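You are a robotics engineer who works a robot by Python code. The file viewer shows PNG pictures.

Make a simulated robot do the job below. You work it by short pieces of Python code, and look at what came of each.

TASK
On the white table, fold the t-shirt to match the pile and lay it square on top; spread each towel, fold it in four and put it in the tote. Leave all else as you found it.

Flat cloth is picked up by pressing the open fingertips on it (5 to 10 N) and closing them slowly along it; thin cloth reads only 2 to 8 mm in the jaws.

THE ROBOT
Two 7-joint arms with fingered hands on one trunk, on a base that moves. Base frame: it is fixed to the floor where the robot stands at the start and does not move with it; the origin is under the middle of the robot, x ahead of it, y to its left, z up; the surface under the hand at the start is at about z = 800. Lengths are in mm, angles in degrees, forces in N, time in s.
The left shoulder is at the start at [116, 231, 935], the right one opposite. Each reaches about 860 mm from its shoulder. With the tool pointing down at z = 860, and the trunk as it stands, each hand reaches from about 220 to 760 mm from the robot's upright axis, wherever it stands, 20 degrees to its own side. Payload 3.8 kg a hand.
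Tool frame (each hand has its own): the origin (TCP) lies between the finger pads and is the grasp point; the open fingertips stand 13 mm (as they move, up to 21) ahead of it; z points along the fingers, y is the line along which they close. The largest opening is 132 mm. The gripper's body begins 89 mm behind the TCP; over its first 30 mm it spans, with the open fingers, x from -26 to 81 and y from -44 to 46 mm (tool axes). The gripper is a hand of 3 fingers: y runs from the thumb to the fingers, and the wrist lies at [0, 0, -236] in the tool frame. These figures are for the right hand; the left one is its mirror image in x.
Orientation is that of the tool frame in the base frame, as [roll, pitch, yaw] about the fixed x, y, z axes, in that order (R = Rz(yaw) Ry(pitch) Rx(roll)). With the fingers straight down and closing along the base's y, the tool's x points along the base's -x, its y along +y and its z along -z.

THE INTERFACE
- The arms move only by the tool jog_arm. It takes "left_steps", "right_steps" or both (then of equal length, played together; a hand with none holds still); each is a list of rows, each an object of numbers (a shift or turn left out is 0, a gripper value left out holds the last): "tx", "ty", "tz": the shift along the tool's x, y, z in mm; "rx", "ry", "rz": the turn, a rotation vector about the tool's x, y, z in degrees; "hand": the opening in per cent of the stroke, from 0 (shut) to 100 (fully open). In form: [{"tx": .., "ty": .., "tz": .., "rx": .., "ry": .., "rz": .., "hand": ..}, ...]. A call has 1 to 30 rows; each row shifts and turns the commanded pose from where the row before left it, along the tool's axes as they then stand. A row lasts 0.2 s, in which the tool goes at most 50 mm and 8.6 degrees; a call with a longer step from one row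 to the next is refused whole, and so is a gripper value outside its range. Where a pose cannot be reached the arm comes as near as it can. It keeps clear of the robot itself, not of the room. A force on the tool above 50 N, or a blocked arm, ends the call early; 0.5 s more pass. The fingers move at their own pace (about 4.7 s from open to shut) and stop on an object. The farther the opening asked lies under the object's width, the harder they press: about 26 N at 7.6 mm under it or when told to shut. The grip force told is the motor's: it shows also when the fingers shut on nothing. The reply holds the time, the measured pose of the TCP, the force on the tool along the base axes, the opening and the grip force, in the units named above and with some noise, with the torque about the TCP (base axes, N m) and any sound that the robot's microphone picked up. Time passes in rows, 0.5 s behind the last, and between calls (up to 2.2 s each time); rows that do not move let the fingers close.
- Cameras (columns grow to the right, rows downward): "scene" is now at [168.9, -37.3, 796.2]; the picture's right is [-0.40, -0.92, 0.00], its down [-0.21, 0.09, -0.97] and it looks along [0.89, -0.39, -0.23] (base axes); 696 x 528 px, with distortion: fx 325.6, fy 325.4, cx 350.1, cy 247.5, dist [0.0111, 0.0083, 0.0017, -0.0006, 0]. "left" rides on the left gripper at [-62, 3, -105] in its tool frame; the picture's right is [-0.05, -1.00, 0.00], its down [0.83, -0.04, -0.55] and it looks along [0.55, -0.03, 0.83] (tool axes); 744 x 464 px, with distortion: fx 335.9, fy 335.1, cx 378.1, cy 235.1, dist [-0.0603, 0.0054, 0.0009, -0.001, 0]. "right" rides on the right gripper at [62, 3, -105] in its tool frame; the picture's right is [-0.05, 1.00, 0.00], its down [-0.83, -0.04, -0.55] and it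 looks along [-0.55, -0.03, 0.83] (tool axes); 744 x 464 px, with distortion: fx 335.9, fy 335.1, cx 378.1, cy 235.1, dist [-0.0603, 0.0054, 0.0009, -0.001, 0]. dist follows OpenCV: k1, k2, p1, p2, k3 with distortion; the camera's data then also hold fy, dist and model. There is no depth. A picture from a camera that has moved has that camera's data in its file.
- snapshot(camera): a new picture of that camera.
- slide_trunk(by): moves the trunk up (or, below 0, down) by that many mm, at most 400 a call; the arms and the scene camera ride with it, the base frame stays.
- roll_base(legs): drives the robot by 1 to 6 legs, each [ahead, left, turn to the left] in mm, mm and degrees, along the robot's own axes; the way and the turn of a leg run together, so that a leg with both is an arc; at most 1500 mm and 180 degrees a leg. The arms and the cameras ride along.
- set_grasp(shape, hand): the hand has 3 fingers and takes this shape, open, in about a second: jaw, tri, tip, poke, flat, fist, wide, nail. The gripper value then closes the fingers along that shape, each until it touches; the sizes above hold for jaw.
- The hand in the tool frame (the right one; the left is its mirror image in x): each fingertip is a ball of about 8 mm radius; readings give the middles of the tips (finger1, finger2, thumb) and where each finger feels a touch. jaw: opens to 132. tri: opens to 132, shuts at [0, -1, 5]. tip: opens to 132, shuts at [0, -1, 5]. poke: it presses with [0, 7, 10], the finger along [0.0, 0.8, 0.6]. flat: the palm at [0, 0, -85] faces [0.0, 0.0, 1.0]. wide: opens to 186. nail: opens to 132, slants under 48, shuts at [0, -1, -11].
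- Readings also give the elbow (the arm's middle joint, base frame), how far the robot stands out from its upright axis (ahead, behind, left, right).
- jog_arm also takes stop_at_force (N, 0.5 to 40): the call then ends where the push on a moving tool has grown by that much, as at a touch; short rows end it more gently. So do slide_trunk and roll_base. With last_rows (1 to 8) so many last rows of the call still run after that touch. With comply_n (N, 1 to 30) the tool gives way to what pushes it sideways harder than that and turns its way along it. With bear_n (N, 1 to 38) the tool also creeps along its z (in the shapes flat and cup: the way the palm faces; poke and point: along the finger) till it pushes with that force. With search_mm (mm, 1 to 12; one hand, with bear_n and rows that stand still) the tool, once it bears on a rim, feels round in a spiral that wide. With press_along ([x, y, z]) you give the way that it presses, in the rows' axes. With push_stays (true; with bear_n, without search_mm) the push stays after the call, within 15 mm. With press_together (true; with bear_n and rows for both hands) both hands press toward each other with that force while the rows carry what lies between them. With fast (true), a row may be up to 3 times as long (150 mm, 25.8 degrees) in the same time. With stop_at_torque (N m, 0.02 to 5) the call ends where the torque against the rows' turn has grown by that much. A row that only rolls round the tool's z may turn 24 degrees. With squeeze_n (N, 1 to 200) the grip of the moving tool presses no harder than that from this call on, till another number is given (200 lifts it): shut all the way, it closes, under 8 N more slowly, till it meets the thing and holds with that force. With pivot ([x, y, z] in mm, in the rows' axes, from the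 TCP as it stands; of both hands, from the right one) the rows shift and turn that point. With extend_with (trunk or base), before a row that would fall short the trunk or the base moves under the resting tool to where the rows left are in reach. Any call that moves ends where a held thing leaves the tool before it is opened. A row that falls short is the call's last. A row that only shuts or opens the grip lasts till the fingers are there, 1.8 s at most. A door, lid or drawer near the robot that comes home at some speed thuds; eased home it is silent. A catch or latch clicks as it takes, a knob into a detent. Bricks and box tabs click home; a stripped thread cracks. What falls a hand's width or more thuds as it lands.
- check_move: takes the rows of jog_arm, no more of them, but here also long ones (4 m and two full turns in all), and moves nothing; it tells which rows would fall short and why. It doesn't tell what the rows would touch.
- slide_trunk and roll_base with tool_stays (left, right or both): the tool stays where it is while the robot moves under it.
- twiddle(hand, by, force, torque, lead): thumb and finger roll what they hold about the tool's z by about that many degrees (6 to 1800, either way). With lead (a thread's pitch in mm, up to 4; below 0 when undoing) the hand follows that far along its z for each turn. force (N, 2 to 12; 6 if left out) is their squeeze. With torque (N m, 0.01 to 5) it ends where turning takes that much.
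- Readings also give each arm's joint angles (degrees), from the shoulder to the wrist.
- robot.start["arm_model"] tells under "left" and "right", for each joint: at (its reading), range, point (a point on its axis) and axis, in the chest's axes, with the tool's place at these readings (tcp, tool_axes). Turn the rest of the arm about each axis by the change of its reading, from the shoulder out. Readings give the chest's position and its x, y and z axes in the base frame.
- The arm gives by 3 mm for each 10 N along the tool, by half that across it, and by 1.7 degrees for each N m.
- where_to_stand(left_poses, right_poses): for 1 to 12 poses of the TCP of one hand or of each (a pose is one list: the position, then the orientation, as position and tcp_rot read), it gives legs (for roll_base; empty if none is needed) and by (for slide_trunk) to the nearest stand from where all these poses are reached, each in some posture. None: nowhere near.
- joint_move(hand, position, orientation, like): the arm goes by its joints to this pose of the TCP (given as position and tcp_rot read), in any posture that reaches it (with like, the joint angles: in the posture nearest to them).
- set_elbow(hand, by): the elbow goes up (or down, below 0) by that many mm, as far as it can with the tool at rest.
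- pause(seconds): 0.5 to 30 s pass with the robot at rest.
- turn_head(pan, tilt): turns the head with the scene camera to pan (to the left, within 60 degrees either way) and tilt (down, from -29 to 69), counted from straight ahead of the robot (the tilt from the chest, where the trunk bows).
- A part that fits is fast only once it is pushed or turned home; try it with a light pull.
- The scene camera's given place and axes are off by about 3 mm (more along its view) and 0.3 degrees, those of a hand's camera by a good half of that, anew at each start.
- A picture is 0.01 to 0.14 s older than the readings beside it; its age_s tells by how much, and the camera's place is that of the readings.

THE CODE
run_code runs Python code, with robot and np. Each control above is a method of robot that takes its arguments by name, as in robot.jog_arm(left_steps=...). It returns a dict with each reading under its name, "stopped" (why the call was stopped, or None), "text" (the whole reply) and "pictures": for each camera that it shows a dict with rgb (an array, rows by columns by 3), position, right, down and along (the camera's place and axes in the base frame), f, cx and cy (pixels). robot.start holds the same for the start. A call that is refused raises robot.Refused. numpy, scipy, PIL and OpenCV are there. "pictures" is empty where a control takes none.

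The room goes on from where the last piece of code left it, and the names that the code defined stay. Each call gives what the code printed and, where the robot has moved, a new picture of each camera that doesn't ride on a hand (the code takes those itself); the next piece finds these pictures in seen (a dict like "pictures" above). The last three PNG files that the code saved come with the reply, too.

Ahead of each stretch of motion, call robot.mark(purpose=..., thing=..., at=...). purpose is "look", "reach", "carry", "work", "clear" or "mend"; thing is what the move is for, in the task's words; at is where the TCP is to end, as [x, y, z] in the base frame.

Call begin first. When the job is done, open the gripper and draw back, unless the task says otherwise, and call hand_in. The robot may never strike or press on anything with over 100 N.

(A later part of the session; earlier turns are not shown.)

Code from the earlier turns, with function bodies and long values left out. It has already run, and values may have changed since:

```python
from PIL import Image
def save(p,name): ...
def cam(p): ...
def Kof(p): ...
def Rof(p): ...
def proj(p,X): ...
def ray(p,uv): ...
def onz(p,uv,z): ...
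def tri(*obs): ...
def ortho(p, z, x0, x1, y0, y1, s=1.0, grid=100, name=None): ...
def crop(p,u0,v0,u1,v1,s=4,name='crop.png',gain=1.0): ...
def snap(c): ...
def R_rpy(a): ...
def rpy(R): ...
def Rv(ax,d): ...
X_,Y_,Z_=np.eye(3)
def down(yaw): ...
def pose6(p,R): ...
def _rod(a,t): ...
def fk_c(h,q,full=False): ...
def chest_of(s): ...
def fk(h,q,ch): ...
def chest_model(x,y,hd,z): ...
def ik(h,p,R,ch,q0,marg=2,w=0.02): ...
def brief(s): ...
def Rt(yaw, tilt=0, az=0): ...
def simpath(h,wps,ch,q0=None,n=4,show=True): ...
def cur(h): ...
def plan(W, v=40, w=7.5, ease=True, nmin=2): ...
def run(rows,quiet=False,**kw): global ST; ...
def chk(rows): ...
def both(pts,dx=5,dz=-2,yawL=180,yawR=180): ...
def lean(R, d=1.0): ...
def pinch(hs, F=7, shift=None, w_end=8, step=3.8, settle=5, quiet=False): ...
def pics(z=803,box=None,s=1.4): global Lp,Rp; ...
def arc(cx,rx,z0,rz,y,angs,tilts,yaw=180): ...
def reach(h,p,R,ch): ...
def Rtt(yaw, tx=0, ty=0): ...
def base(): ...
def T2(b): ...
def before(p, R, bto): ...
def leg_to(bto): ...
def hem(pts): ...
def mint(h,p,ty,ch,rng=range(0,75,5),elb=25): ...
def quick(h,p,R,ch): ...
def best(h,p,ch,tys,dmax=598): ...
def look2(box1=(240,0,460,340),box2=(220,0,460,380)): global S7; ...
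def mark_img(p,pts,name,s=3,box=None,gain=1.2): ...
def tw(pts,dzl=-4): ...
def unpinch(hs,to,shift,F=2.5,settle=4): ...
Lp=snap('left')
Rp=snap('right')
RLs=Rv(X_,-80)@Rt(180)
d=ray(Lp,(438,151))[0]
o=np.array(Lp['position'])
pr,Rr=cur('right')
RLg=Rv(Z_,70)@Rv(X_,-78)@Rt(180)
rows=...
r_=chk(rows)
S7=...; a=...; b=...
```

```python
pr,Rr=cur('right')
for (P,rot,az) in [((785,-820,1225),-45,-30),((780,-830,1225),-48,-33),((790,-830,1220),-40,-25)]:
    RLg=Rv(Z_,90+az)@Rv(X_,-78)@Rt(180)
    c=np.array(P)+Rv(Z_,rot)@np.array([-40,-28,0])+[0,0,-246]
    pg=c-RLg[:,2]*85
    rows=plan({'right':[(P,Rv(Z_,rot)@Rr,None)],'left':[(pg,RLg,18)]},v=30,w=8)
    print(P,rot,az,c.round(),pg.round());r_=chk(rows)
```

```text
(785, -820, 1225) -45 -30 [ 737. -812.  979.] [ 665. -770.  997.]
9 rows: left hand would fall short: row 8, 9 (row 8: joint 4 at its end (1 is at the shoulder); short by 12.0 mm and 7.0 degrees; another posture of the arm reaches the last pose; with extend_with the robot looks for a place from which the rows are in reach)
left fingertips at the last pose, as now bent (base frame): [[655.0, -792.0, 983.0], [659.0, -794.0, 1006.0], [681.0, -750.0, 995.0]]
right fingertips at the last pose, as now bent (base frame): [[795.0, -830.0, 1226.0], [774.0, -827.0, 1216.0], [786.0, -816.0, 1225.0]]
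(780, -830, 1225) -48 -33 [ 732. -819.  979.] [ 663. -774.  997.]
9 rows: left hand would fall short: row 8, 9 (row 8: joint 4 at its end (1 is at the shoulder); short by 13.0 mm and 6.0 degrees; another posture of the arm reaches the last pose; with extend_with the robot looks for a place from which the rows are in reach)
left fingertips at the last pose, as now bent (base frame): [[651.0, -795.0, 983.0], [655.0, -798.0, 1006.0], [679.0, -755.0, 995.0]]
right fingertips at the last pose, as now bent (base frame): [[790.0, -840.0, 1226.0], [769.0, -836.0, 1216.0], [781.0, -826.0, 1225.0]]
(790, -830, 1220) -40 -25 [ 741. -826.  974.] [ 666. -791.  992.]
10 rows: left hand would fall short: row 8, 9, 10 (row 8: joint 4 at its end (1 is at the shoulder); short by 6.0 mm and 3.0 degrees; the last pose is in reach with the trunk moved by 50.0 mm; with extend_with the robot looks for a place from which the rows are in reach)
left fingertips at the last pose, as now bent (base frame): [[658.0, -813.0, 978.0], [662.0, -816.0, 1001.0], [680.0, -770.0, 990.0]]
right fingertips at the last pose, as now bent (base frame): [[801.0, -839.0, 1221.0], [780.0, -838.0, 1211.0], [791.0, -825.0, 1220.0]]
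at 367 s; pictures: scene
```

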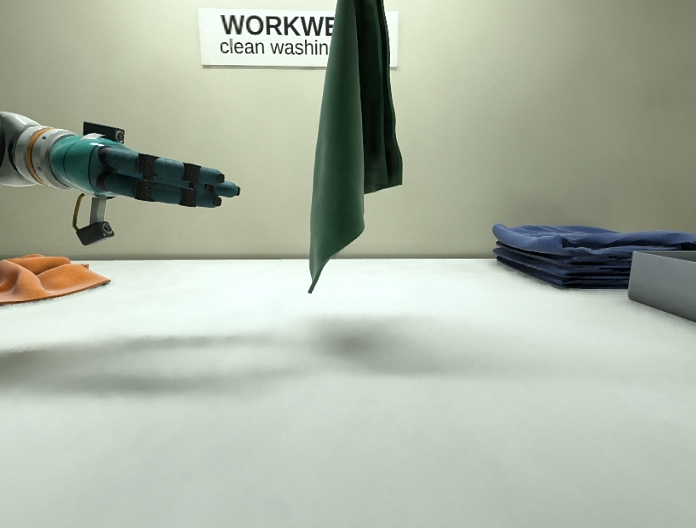

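```python
pr,Rr=cur('right')
for (P,rot,az,pit) in [((810,-840,1215),-42,-27,-84),((815,-850,1210),-45,-30,-86),((805,-840,1215),-45,-30,-88)]:
    RLg=Rv(Z_,90+az)@Rv(X_,pit)@Rt(180)
    c=np.array(P)+Rv(Z_,rot)@np.array([-40,-28,0])+[0,0,-246]
    pg=c-RLg[:,2]*80
    rows=plan({'right':[(P,Rv(Z_,rot)@Rr,None)],'left':[(pg,RLg,18)]},v=30,w=8)
    print(P,rot,az,c.round(),pg.round());r_=chk(rows)
```

```text
(810, -840, 1215) -42 -27 [ 762. -834.  969.] [ 691. -798.  977.]
9 rows: every row is in reach
left fingertips at the last pose, as now bent (base frame): [[683.0, -821.0, 964.0], [685.0, -822.0, 988.0], [705.0, -778.0, 976.0]]
right fingertips at the last pose, as now bent (base frame): [[821.0, -849.0, 1216.0], [799.0, -848.0, 1206.0], [810.0, -836.0, 1215.0]]
(815, -850, 1210) -45 -30 [ 767. -842.  964.] [ 698. -802.  970.]
9 rows: every row is in reach
left fingertips at the last pose, as now bent (base frame): [[689.0, -824.0, 956.0], [691.0, -825.0, 980.0], [714.0, -782.0, 968.0]]
right fingertips at the last pose, as now bent (base frame): [[825.0, -860.0, 1211.0], [804.0, -857.0, 1201.0], [816.0, -846.0, 1210.0]]
(805, -840, 1215) -45 -30 [ 757. -832.  969.] [ 688. -792.  972.]
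9 rows: every row is in reach
left fingertips at the last pose, as now bent (base frame): [[680.0, -815.0, 959.0], [680.0, -815.0, 983.0], [704.0, -772.0, 971.0]]
right fingertips at the last pose, as now bent (base frame): [[815.0, -850.0, 1216.0], [794.0, -847.0, 1206.0], [806.0, -836.0, 1215.0]]
at 367 s; pictures: scene
```

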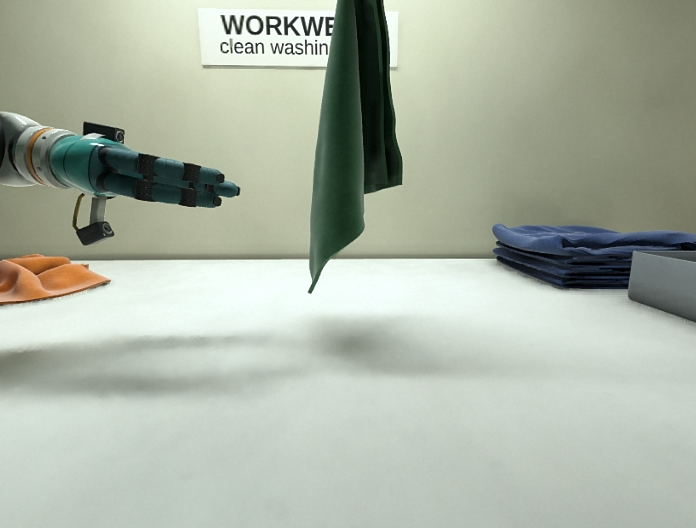

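```python
P,rot,az,pit=(810,-840,1218),-42,-27,-84
RLg=Rv(Z_,90+az)@Rv(X_,pit)@Rt(180)
robot.mark(purpose='mend',thing='green towel',at=[691,-798,979])
rows=plan({'right':[((790,-837,1222),Rv(Z_,rot*.6)@Rr,None),(P,Rv(Z_,rot)@Rr,None)],'left':[((685,-735,977),Rv(Z_,36)@RLs,18),((691,-798,979),RLg,None)]},v=30,w=8)
r_=chk(rows)
if 'every row' in r_['text']:
    run(rows)
    ST=robot.pause(seconds=1)
    pics();S7=snap('scene')
    a=crop(S7,240,0,460,330,3,None,1.5);b=crop(Lp,240,0,520,330,3,None,1.3)
    Image.fromarray(np.hstack([a,b])).save('crop.png')
```

```text
9 rows: every row is in reach
left fingertips at the last pose, as now bent (base frame): [[683.0, -821.0, 966.0], [685.0, -822.0, 989.0], [706.0, -778.0, 978.0]]
right fingertips at the last pose, as now bent (base frame): [[821.0, -849.0, 1219.0], [799.0, -848.0, 1209.0], [810.0, -836.0, 1218.0]]
t=369.7 stopped=None base=[177.1, -800.9, -0.2] chest=[215.0, -802.2, 1073.9] bow=26.8
 left: p=[690.5, -798.4, 978.4] rot=[-179.3, -84.0, -27.9] F=[-1.0, -1.1, -0.5] w=24.3 gf=0.1 q=[82.1, 53.7, -63.7, 140.9, -9.3, -76.2, -9.8]
 right: p=[809.4, -840.3, 1217.6] rot=[-177.4, -23.0, -10.1] F=[1.2, 0.7, 0.1] w=5.9 gf=26.1 q=[155.3, 31.0, -91.1, 36.9, 105.6, -98.5, 137.6]
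left joints allow a turn about the tool's z of: [240.0, -200.0] | right joints allow a turn about the tool's z of: [30.0, -310.0]
at 373 s; pictures: scene, hands.png, crop.png
```

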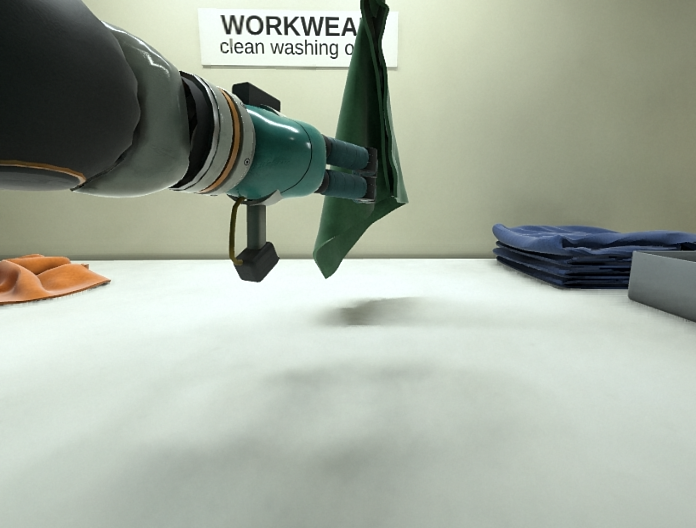

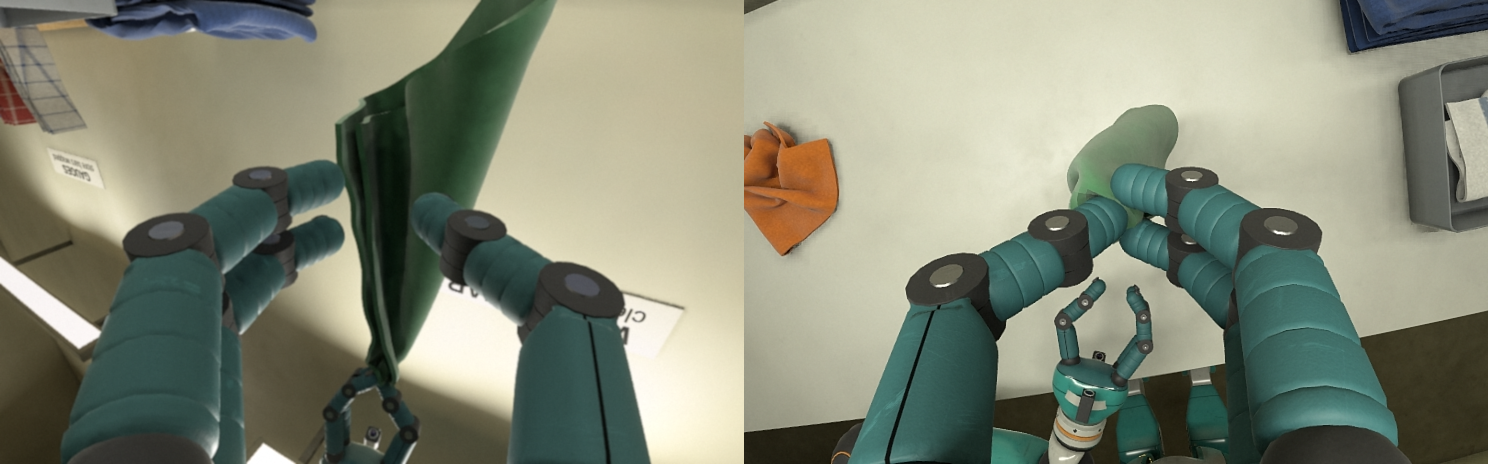

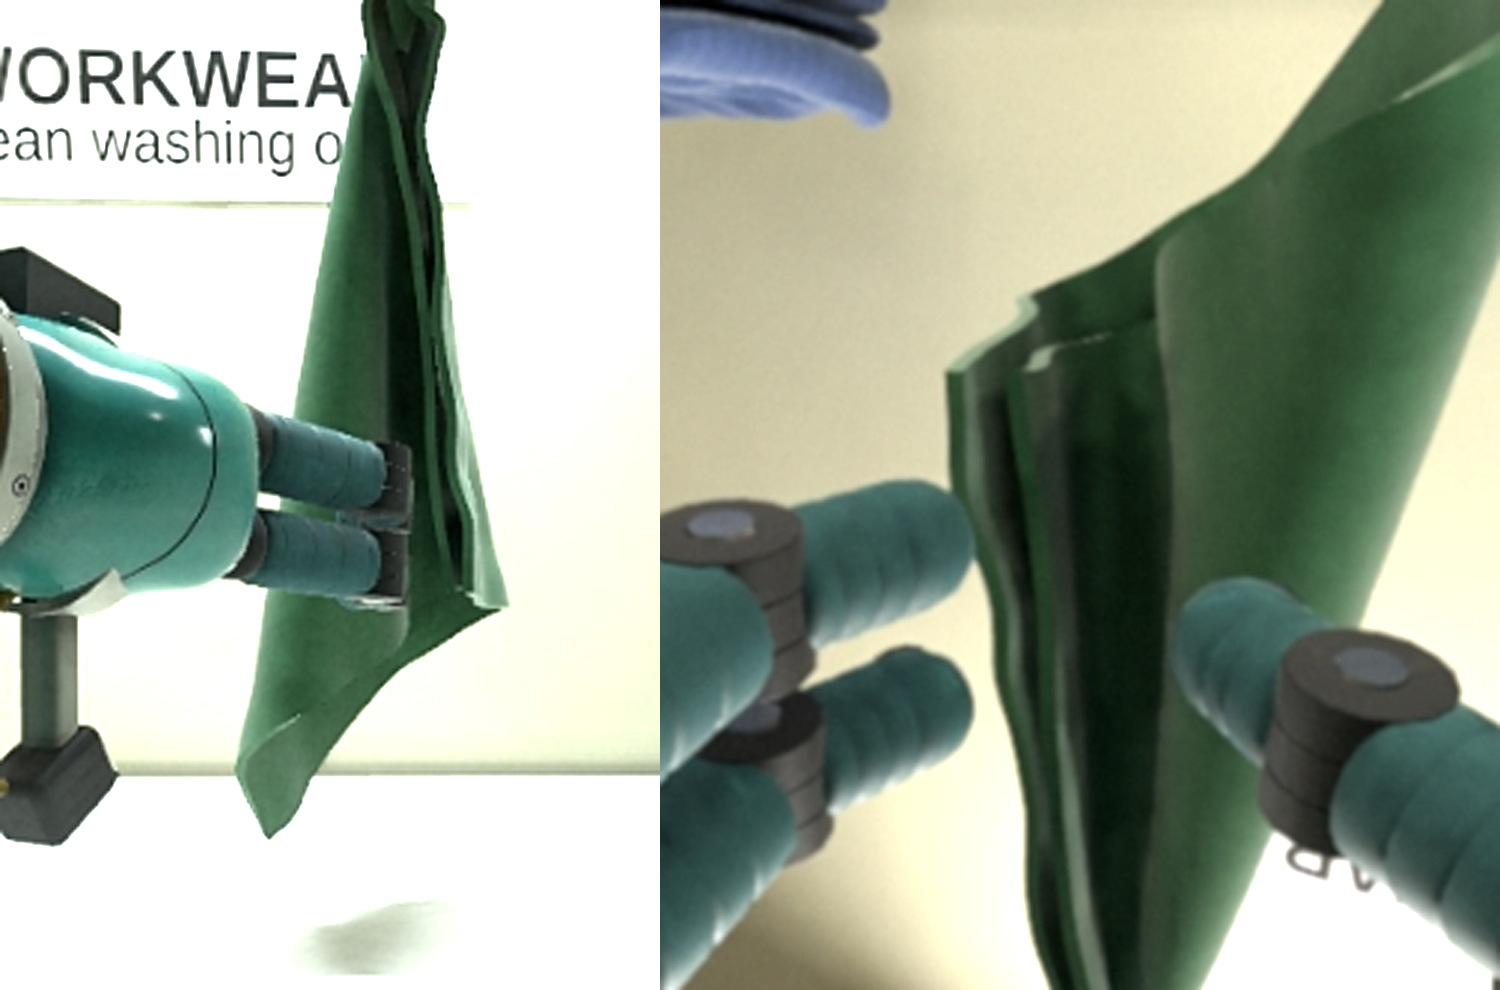

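```python
print(tri((S7,(399,199.7)),(Lp,(338.7,123.7))))
print(tri((S7,(392,197)),(Lp,(364,122.5))))
print(tri((S7,(408.5,201)),(Lp,(361.5,99))))
print(Lp['position'],S7['position'])
a=crop(S7,370,150,430,230,10,None,1.3);b=crop(Lp,320,85,410,165,10,None,1.6)
Image.fromarray(np.hstack([a,b])).save('crop.png')
```

```text
(array([ 772.8, -867.3,  964.2]), [0.5865878081369953, 1.2259093312096625])
(array([ 796.8, -862.1,  966.9]), [1.389451000363456, 2.8035249364026646])
(array([ 850.8, -894.4,  959.9]), [2.4872150456620528, 4.666420725510232])
[ 590.6 -749.6  927.2] [ 361.1 -803.2  962.7]
at 373 s; pictures: crop.png
```

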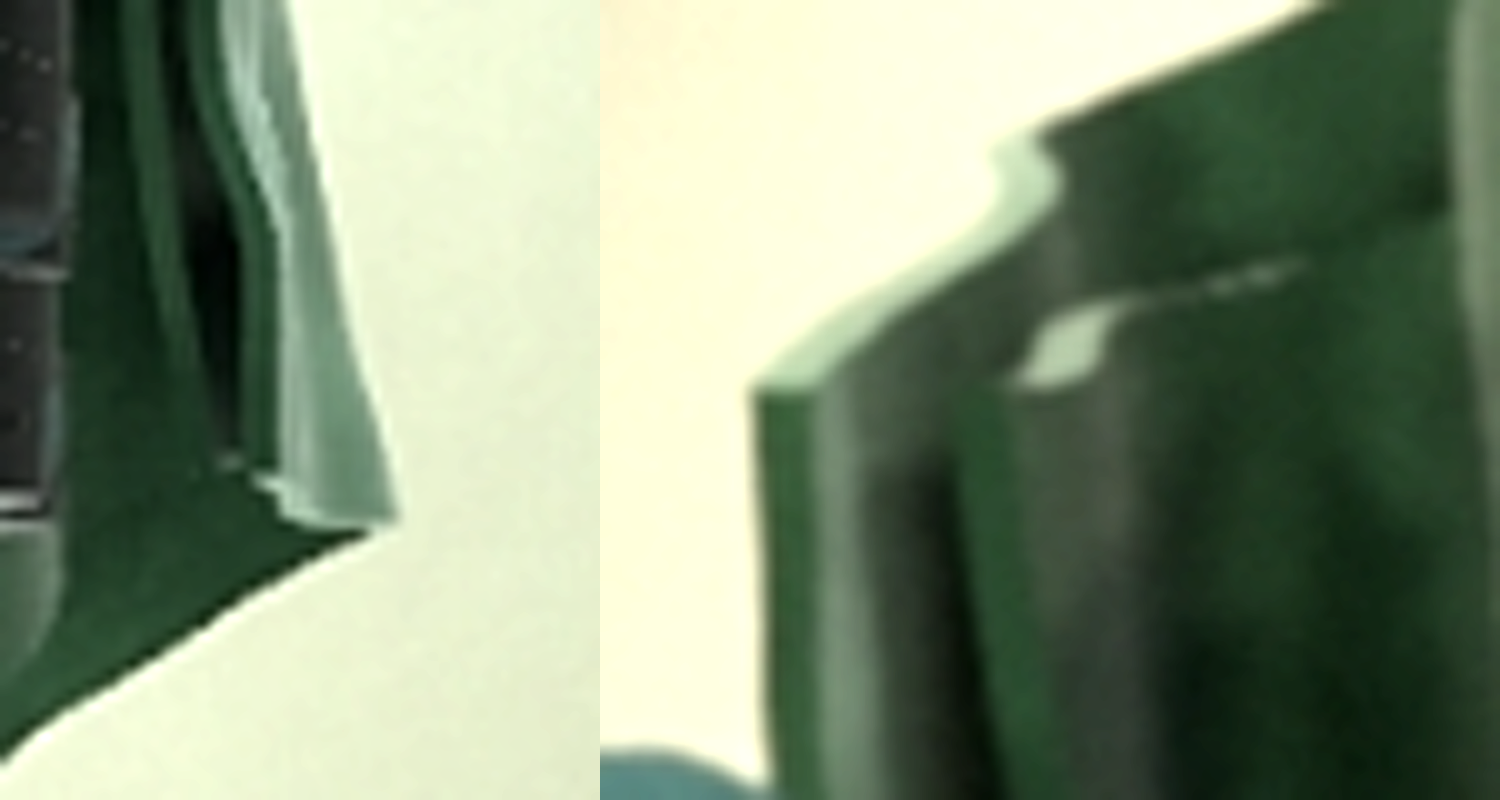

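```python
c1,e=tri((S7,(395.6,197.2)),(Lp,(338.1,123.2)));print(c1,e)
c2,e=tri((S7,(391,195.4)),(Lp,(358.3,123)));print(c2,e)
RLg=Rv(Z_,90-22)@Rv(X_,-84)@Rt(180)
dz=RLg[:,2];dy=RLg[:,1]
G=c1+dz*13+[0,0,21]+dy*6
robot.mark(purpose='reach',thing='green towel',at=G.round().tolist())
rows=plan({'left':[(G-dz*60,RLg,None),(G-dz*36,RLg,None)]},v=25,w=8)
r_=chk(rows)
if 'every row' in r_['text']:
    run(rows)
    pics();S7=snap('scene')
    a=crop(S7,300,100,460,260,5,None,1.5);b=crop(Lp,280,80,480,280,4,None,1.4)
    Image.fromarray(np.hstack([a,b])).save('crop.png')
    print(proj(Lp,c1),proj(S7,c1))
```

```text
[ 766.7 -862.9  965. ] [2.5423603981162306, 5.393932968961501]
[ 786.2 -859.9  967.3] [2.689322497194425, 5.523149971778446]
5 rows: every row is in reach
left fingertips at the last pose, as now bent (base frame): [[740.0, -879.0, 976.0], [742.0, -880.0, 1000.0], [755.0, -841.0, 988.0]]
t=374.5 stopped=None base=[177.1, -800.9, -0.2] chest=[215.0, -802.3, 1073.3] bow=26.9
 left: p=[744.2, -859.5, 988.0] rot=[-178.8, -84.0, -23.1] F=[-0.8, -0.8, -0.4] w=24.3 gf=0.1 q=[89.5, 39.3, -64.2, 124.7, -8.1, -80.4, -11.8]
 right: p=[809.5, -840.1, 1217.5] rot=[-177.4, -23.1, -10.0] F=[0.9, 0.7, 0.2] w=5.9 gf=25.7 q=[155.4, 31.0, -91.1, 36.9, 105.6, -98.5, 137.5]
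left joints allow a turn about the tool's z of: [250.0, -180.0]
[[392.4 140. ]] [[396.4 199.2]]
at 375 s; pictures: scene, hands.png, crop.png
```

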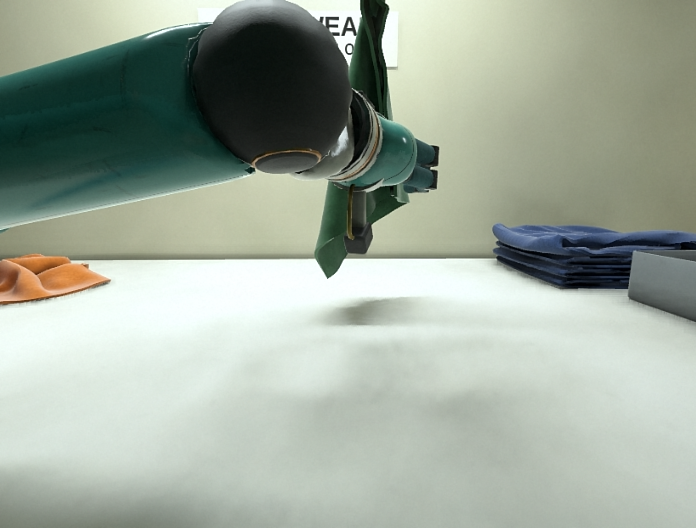

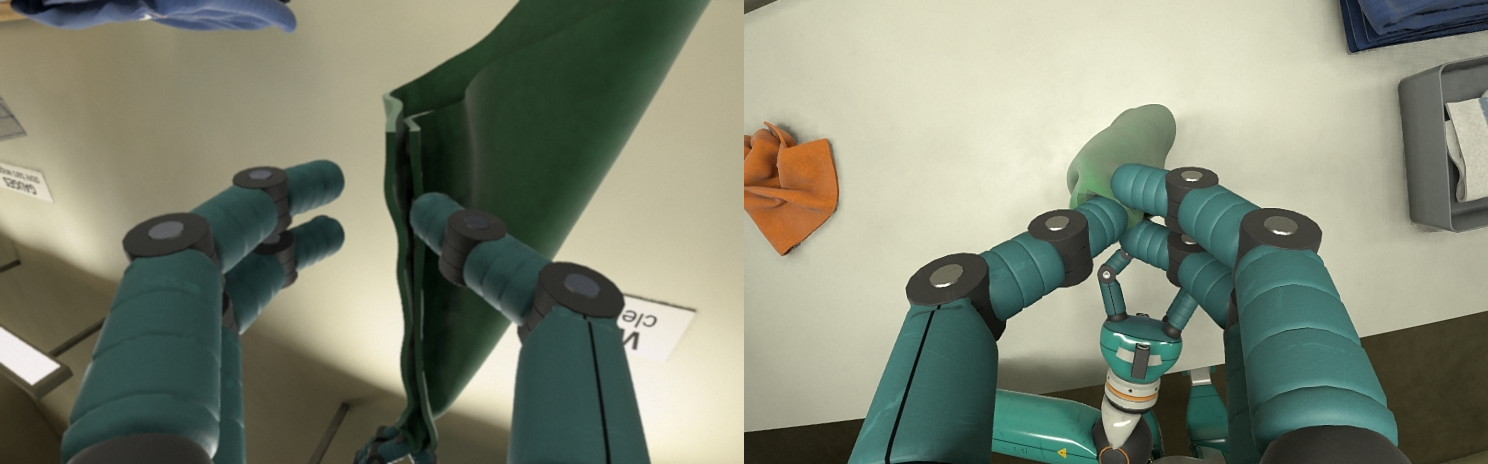

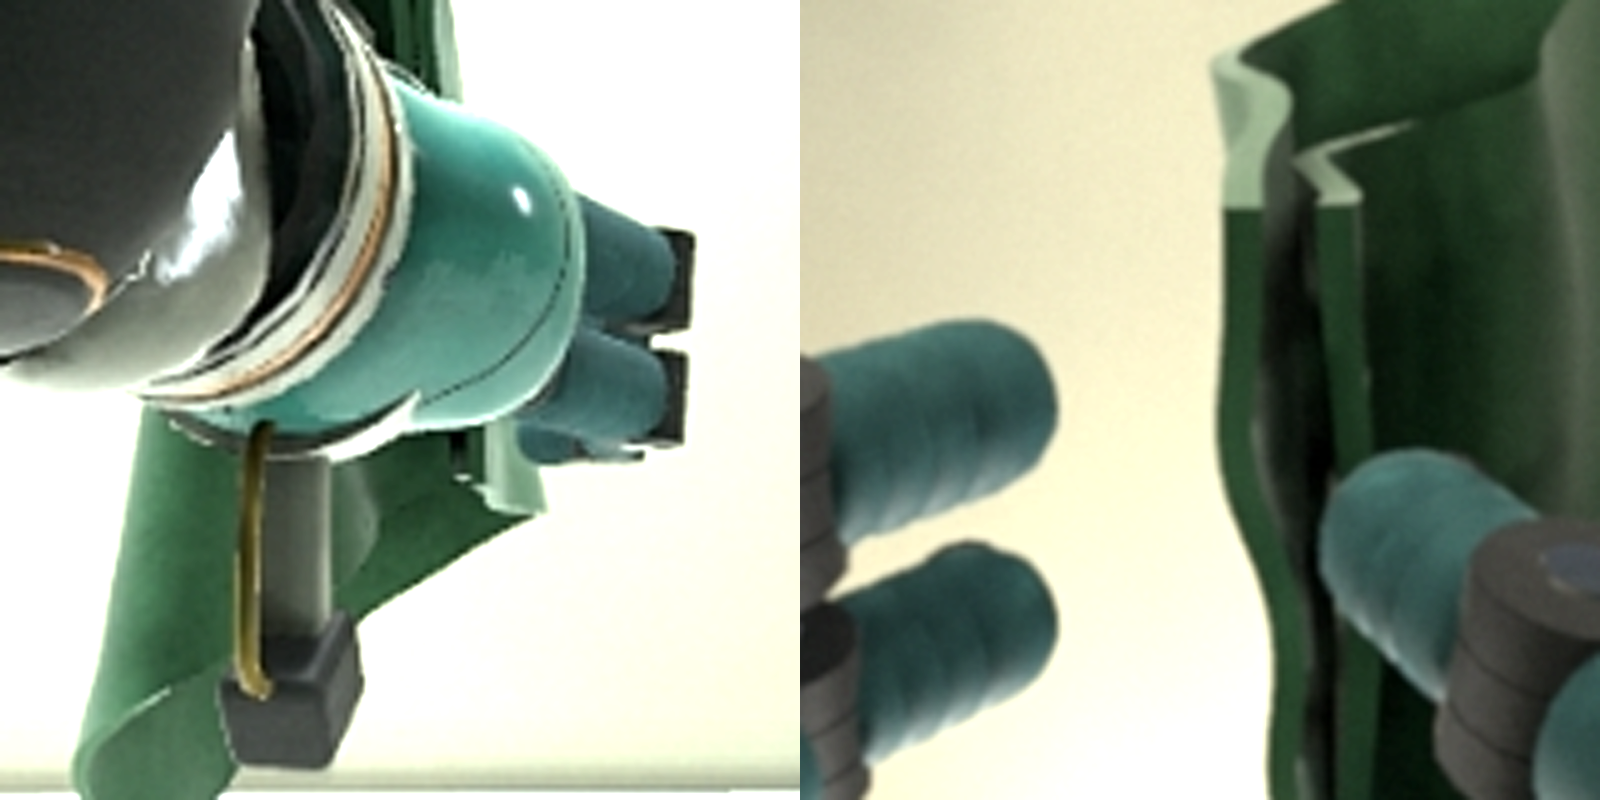

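```python
def cam_at(P,h,p,R):
    p0,R0=cur(h);M=R@R0.T;Q=dict(P)
    Q['position']=M@(np.array(P['position'])-p0)+np.array(p)
    for k in('right','down','along'):Q[k]=M@np.array(P[k])
    return Q
Lo=cam_at(Lp,'left',[690.5,-798.4,978.4],R_rpy([-179.3,-84.0,-27.9]))
pl,Rl=cur('left')
for a_,b_,s_ in [((338.1,123.2),(390.3,131.3),(395.6,197.2)),((358.3,123),(414.5,130.8),(391,195.4))]:
    for obs in [((Lo,a_),(Lp,b_)),((Lo,a_),(Lp,b_),(S7,s_))]:
        X,e=tri(*obs);print(X.round(1),np.round(e,1),'tool',(Rl.T@(X-pl)).round(1))
print({k:v for k,v in ST.items() if 'left' in k and ('tip' in k or 'finger' in k or 'touch' in k)})
```

```text
[ 765.8 -863.7  962. ] [0.7 1.1] tool [-23.6  -4.1  24.2]
[ 767.5 -863.6  964. ] [2.9 5.8 3.1] tool [-21.4  -4.8  25.5]
[ 780.  -857.8  963.1] [0.4 0.7] tool [-21.4 -14.8  35. ]
[ 786.9 -860.   966.3] [3.6 5.  3.1] tool [-17.5 -15.4  41.9]
{'left_finger_force': 0.1, 'left_fingertips': [[-11.9, 20.0, 5.3], [11.8, 20.2, 4.9], [-0.1, -21.3, 4.5]]}
at 375 s; pictures: none, as the robot has not moved
```

```python
run({'left':[{'tz':12,'ty':3,'tx':-1},{'tz':11,'ty':3,'tx':-1},{'tz':3,'ty':7},{'tz':5,'ty':2},{'tz':5}]})
pics();S7=snap('scene')
a=crop(S7,300,100,460,260,5,None,1.5);b=crop(Lp,280,80,480,280,4,None,1.4)
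Image.fromarray(np.hstack([a,b])).save('crop.png')
```

```text
t=376.2 stopped=None base=[177.1, -800.9, -0.2] chest=[214.9, -802.4, 1073.4] bow=26.9
 left: p=[771.3, -887.2, 983.1] rot=[-179.0, -84.1, -22.9] F=[-0.9, -1.1, -0.5] w=24.3 gf=0.1 q=[91.1, 34.9, -64.4, 115.9, -8.5, -76.3, -11.7]
 right: p=[809.5, -840.2, 1217.5] rot=[-177.4, -23.1, -10.0] F=[1.0, 0.6, 0.2] w=5.9 gf=25.9 q=[155.4, 31.0, -91.1, 36.9, 105.6, -98.5, 137.5]
left joints allow a turn about the tool's z of: [250.0, -180.0]
at 378 s; pictures: scene, hands.png, crop.png
```

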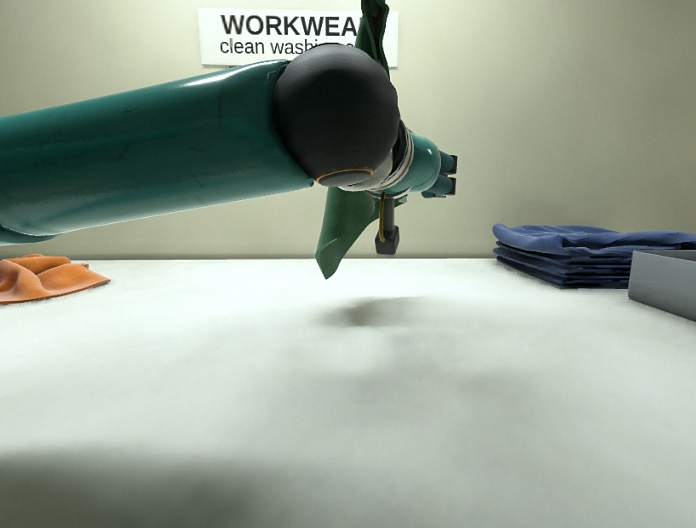

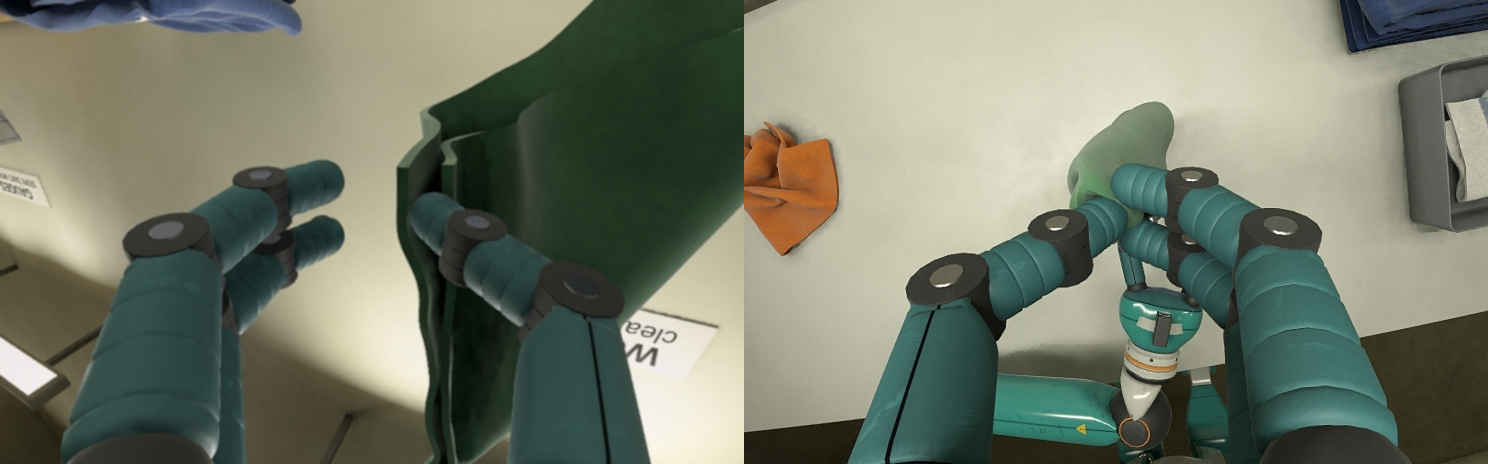

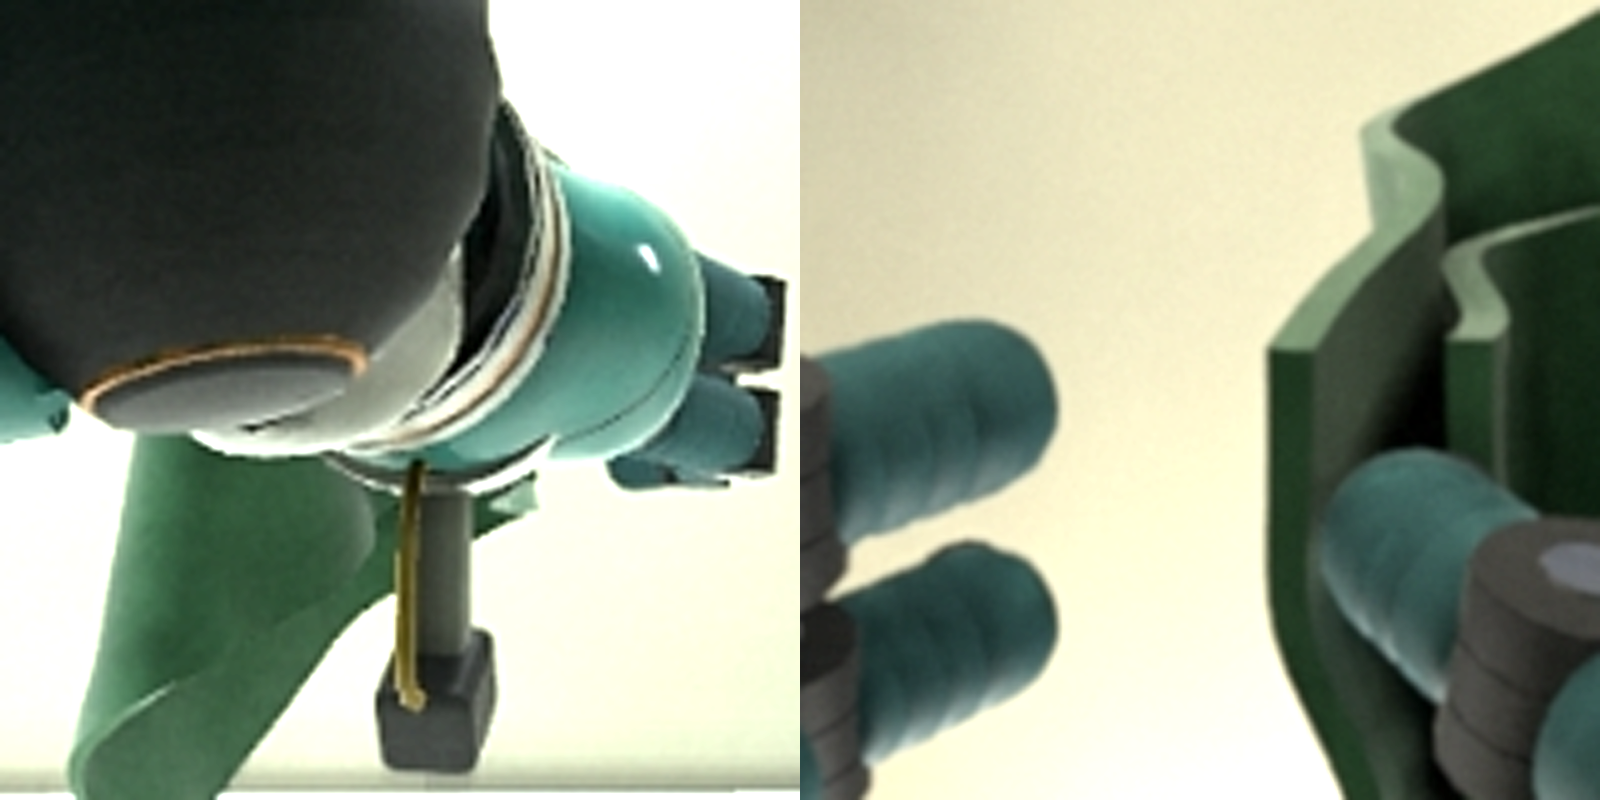

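```python
run({'left':[{'tz':4,'hand':12},{'tz':4},{'tz':1,'hand':0},{},{},{},{}]})
pics();S7=snap('scene')
a=crop(S7,300,100,460,260,5,None,1.5);b=crop(Lp,280,80,480,280,4,None,1.4)
Image.fromarray(np.hstack([a,b])).save('crop.png')
```

```text
t=380.1 stopped=None base=[177.1, -800.9, -0.2] chest=[214.7, -802.3, 1074.3] bow=26.8
 left: p=[779.8, -889.8, 982.1] rot=[-179.0, -84.1, -23.0] F=[-1.1, -1.0, -0.4] w=0.0 gf=23.4 q=[91.7, 34.8, -65.1, 113.9, -8.3, -74.7, -10.8]
 right: p=[809.5, -840.2, 1217.5] rot=[-177.4, -23.0, -10.0] F=[1.0, 0.7, 0.2] w=5.9 gf=26.4 q=[155.1, 31.1, -91.1, 37.3, 105.6, -98.3, 137.7]
left joints allow a turn about the tool's z of: [250.0, -180.0]
at 382 s; pictures: scene, hands.png, crop.png
```

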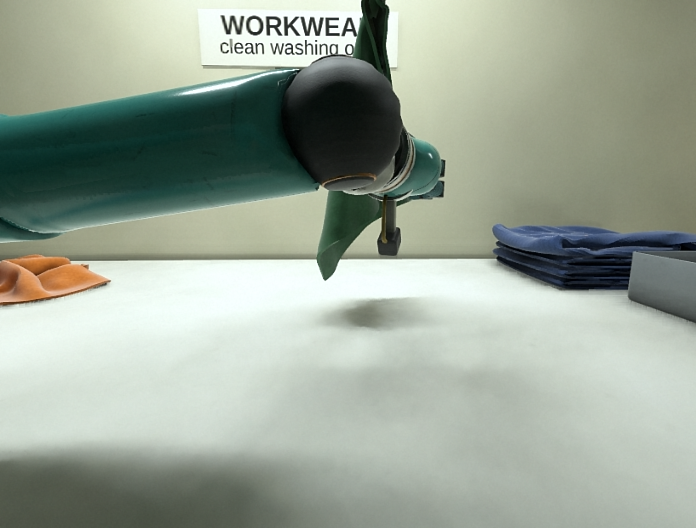

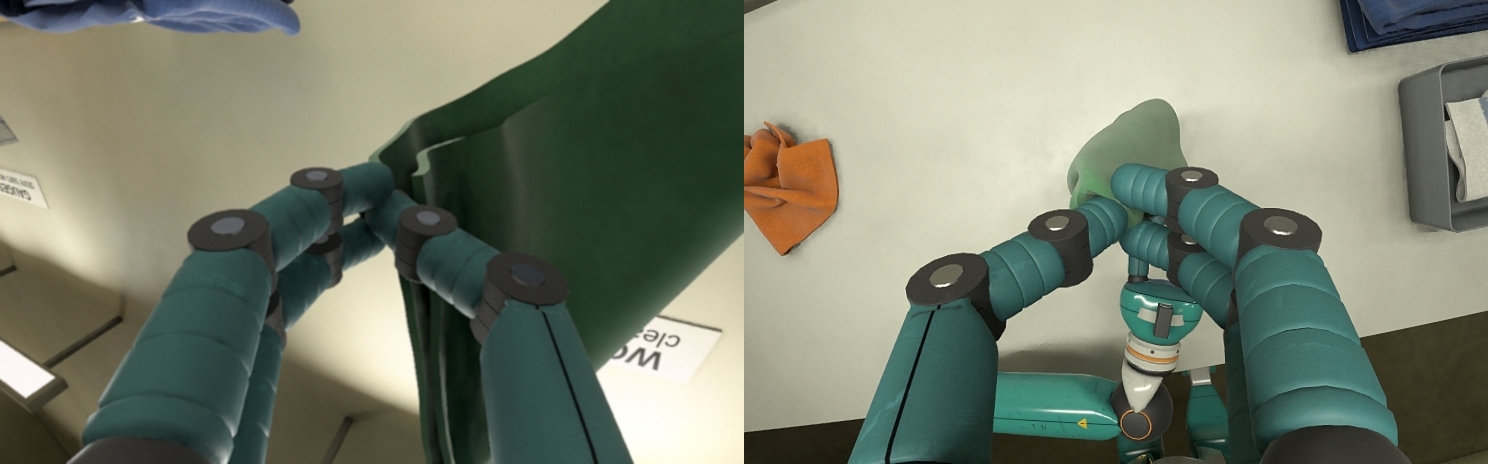

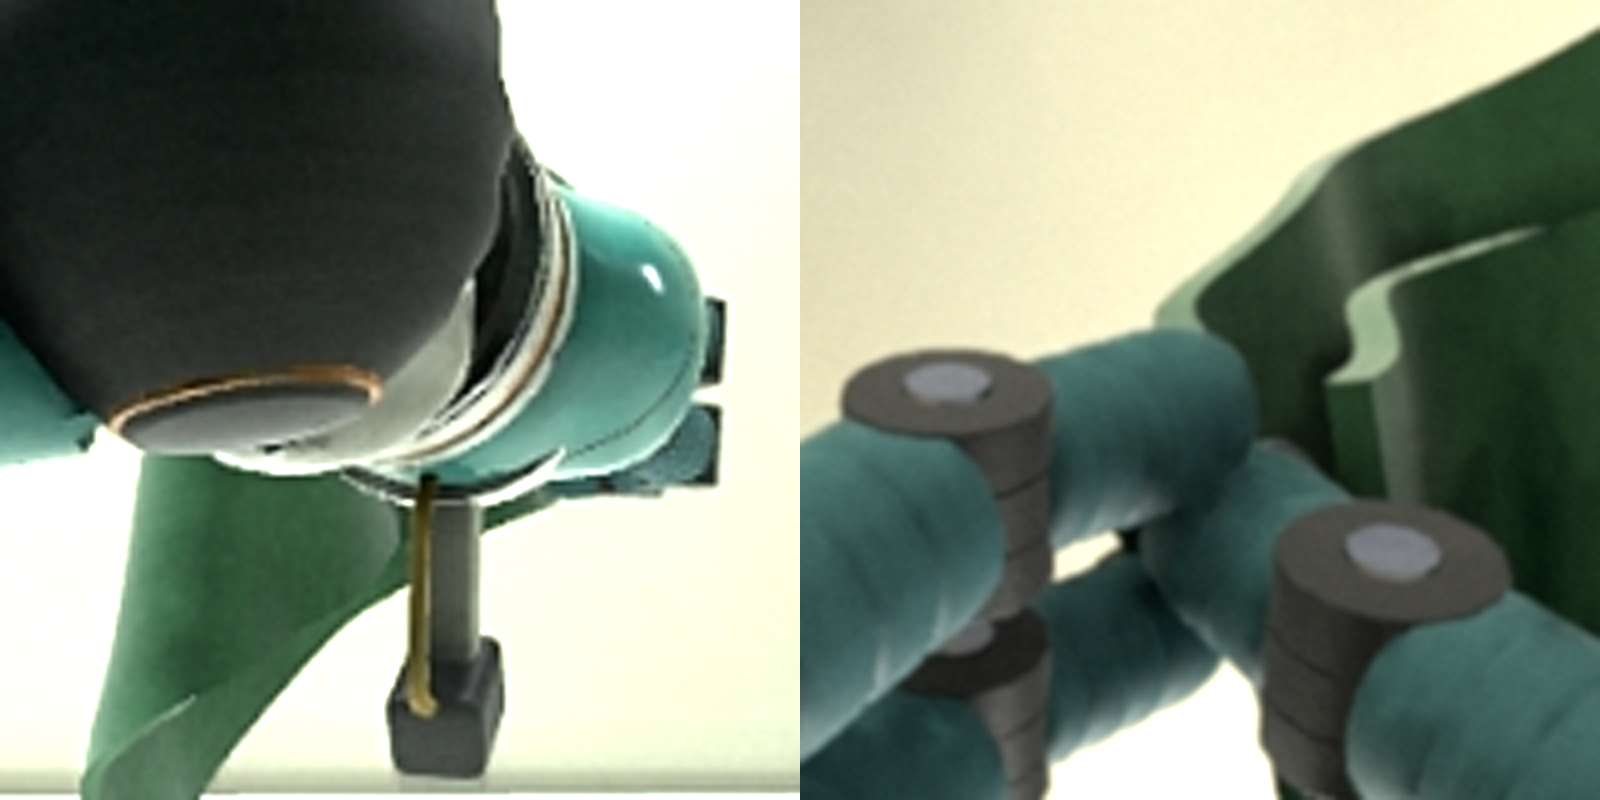

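```python
pr,Rr=cur('right');pl,Rl=cur('left')
robot.mark(purpose='mend',thing='green towel',at=[716,-864,985])
rows=plan({'right':[((808,-843,1218),Rv(Z_,-6)@Rr,None),((805,-850,1218),Rv(Z_,-20)@Rr,None)],'left':[((745,-878,984),Rl,45),((716,-864,985),Rl,None)]},v=15,w=4)
r_=chk(rows)
if 'every row' in r_['text']:
    run(rows)
    ST=robot.pause(seconds=1)
    pics();S7=snap('scene')
    a=crop(S7,300,100,460,260,5,None,1.5);b=crop(Lp,330,60,530,260,4,None,1.4)
    Image.fromarray(np.hstack([a,b])).save('crop.png')
    print(ST['left_fingertips'])
```

```text
7 rows: every row is in reach
left fingertips at the last pose, as now bent (base frame): [[718.0, -867.0, 972.0], [721.0, -870.0, 996.0], [722.0, -862.0, 984.0]]
right fingertips at the last pose, as now bent (base frame): [[812.0, -862.0, 1220.0], [793.0, -852.0, 1209.0], [807.0, -847.0, 1218.0]]
t=383.6 stopped=None base=[177.1, -800.9, -0.2] chest=[214.8, -802.4, 1074.4] bow=26.8
 left: p=[715.9, -864.4, 984.7] rot=[-178.3, -84.1, -23.6] F=[-0.9, -0.7, -0.7] w=59.8 gf=0.0 q=[88.9, 37.3, -66.0, 128.4, -10.3, -85.8, -11.8]
 right: p=[804.7, -850.5, 1218.3] rot=[-177.5, -23.2, -30.0] F=[1.2, 0.8, -0.3] w=5.8 gf=25.6 q=[155.9, 24.8, -94.1, 27.9, 102.4, -104.3, 152.0]
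left joints allow a turn about the tool's z of: [260.0, -170.0] | right joints allow a turn about the tool's z of: [20.0, -320.0]
[[-12.4, 38.0, 5.7], [12.0, 38.0, 4.4], [-0.5, -38.9, 3.9]]
at 385 s; pictures: scene, hands.png, crop.png
```

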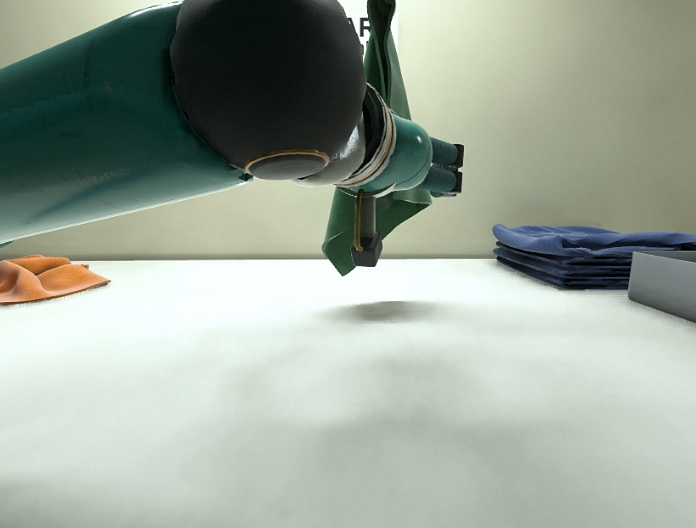

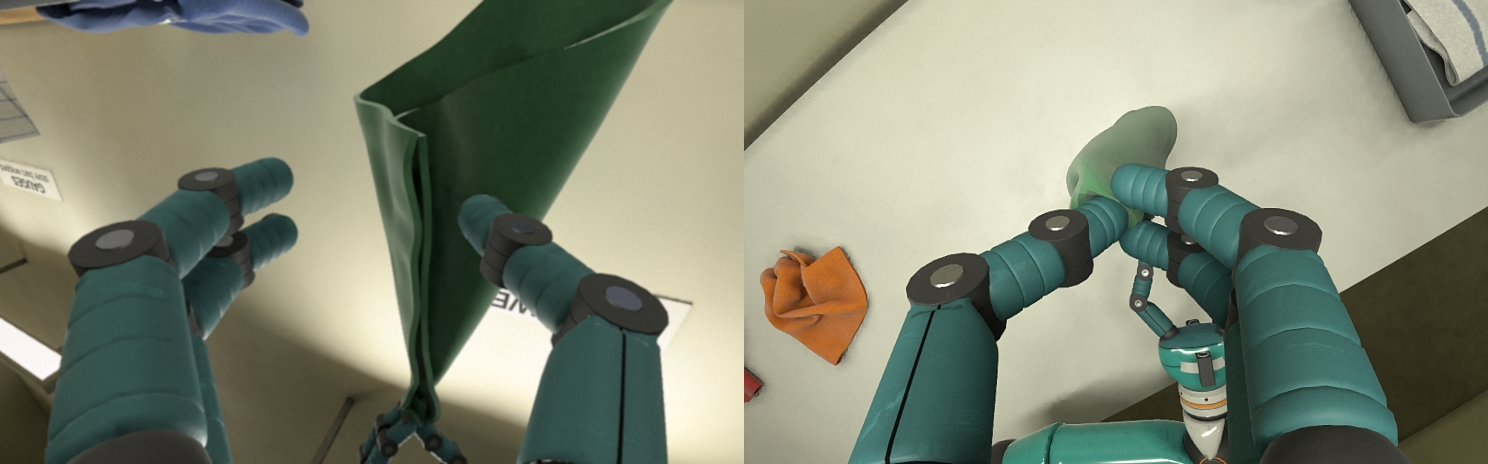

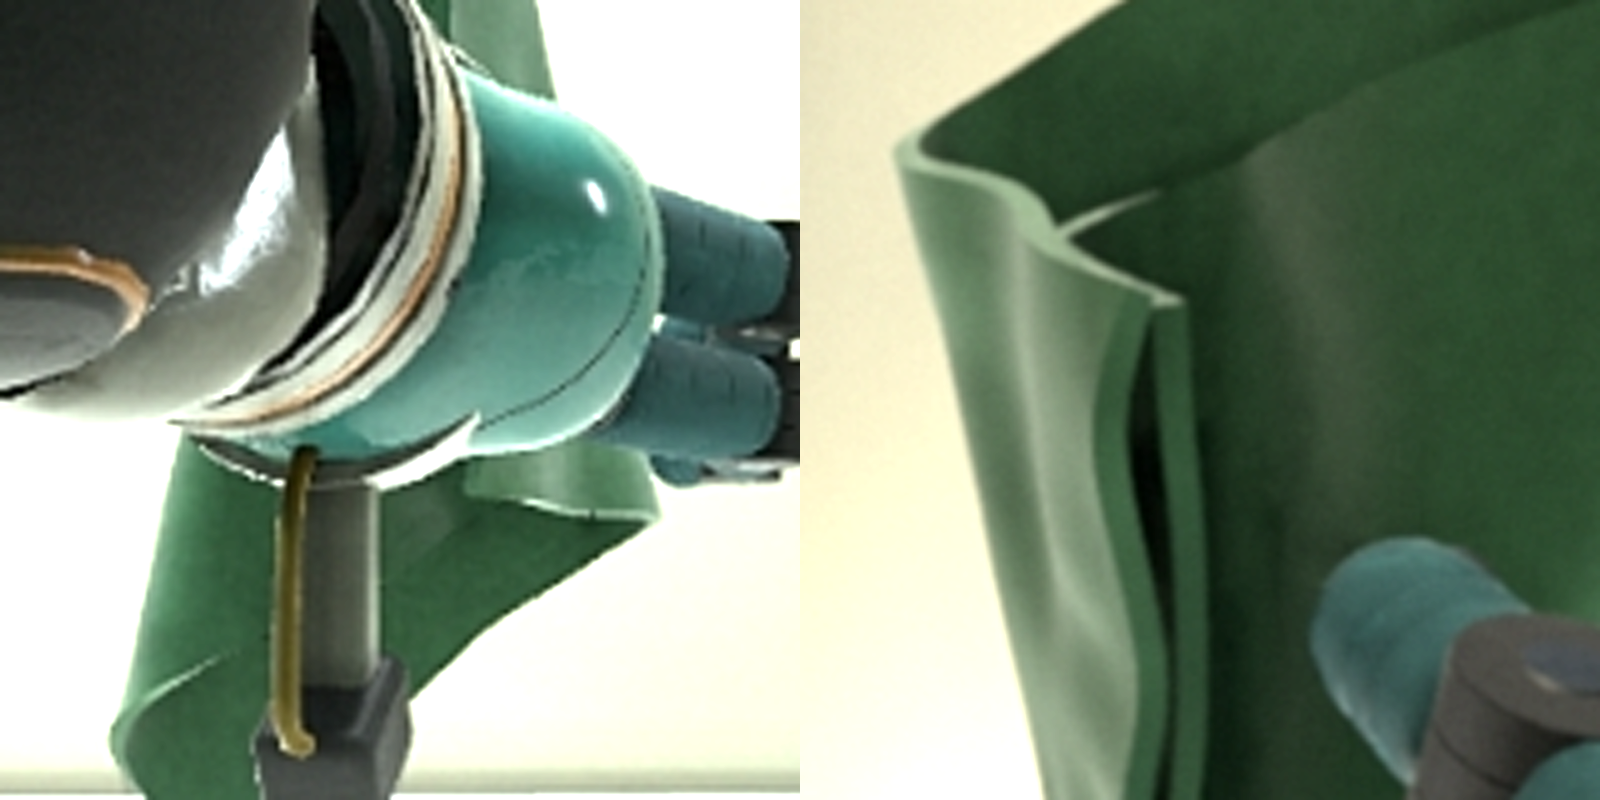

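```python
pl,Rl=cur('left')
c1,e=tri((S7,(392.8,197.8)),(Lp,(414,133.8)));print(c1.round(1),e,(Rl.T@(c1-pl)).round(1))
b1,e=tri((S7,(430.5,202.5)),(Lp,(356,97)));print(b1.round(1),e)
for uv in [(414,133.8),(421.6,135.3),(405,128.5),(390,118),(384,108.5),(357,97)]:
    for z in (962,964):print(uv,z,onz(Lp,[uv],z).round(1))
a=crop(S7,370,170,450,230,10,None,1.3);b=crop(Lp,370,100,450,200,8,None,1.6)
Image.fromarray(np.hstack([np.pad(a,((0,200),(0,0),(0,0))),b])).save('crop.png')
```

```text
[ 760.4 -861.4  965.1] [3.9375326906131223, 10.74059722826907] [-15.5 -19.4  42.4]
[ 821.5 -920.6  958.7] [2.7285701660821444, 6.2558489027421995]
(414, 133.8) 962 [[ 758.4 -864.8  962. ]]
(414, 133.8) 964 [[ 768.8 -867.6  964. ]]
(421.6, 135.3) 962 [[ 757.2 -861.   962. ]]
(421.6, 135.3) 964 [[ 767.5 -863.6  964. ]]
(405, 128.5) 962 [[ 768.5 -872.2  962. ]]
(405, 128.5) 964 [[ 779.6 -875.5  964. ]]
(390, 118) 962 [[ 794.6 -889.1  962. ]]
(390, 118) 964 [[ 807.6 -893.6  964. ]]
(384, 108.5) 962 [[ 831.4 -906.5  962. ]]
(384, 108.5) 964 [[ 846.9 -912.3  964. ]]
(357, 97) 962 [[ 887.1 -952.   962. ]]
(357, 97) 964 [[ 906.6 -960.9  964. ]]
at 385 s; pictures: crop.png
```

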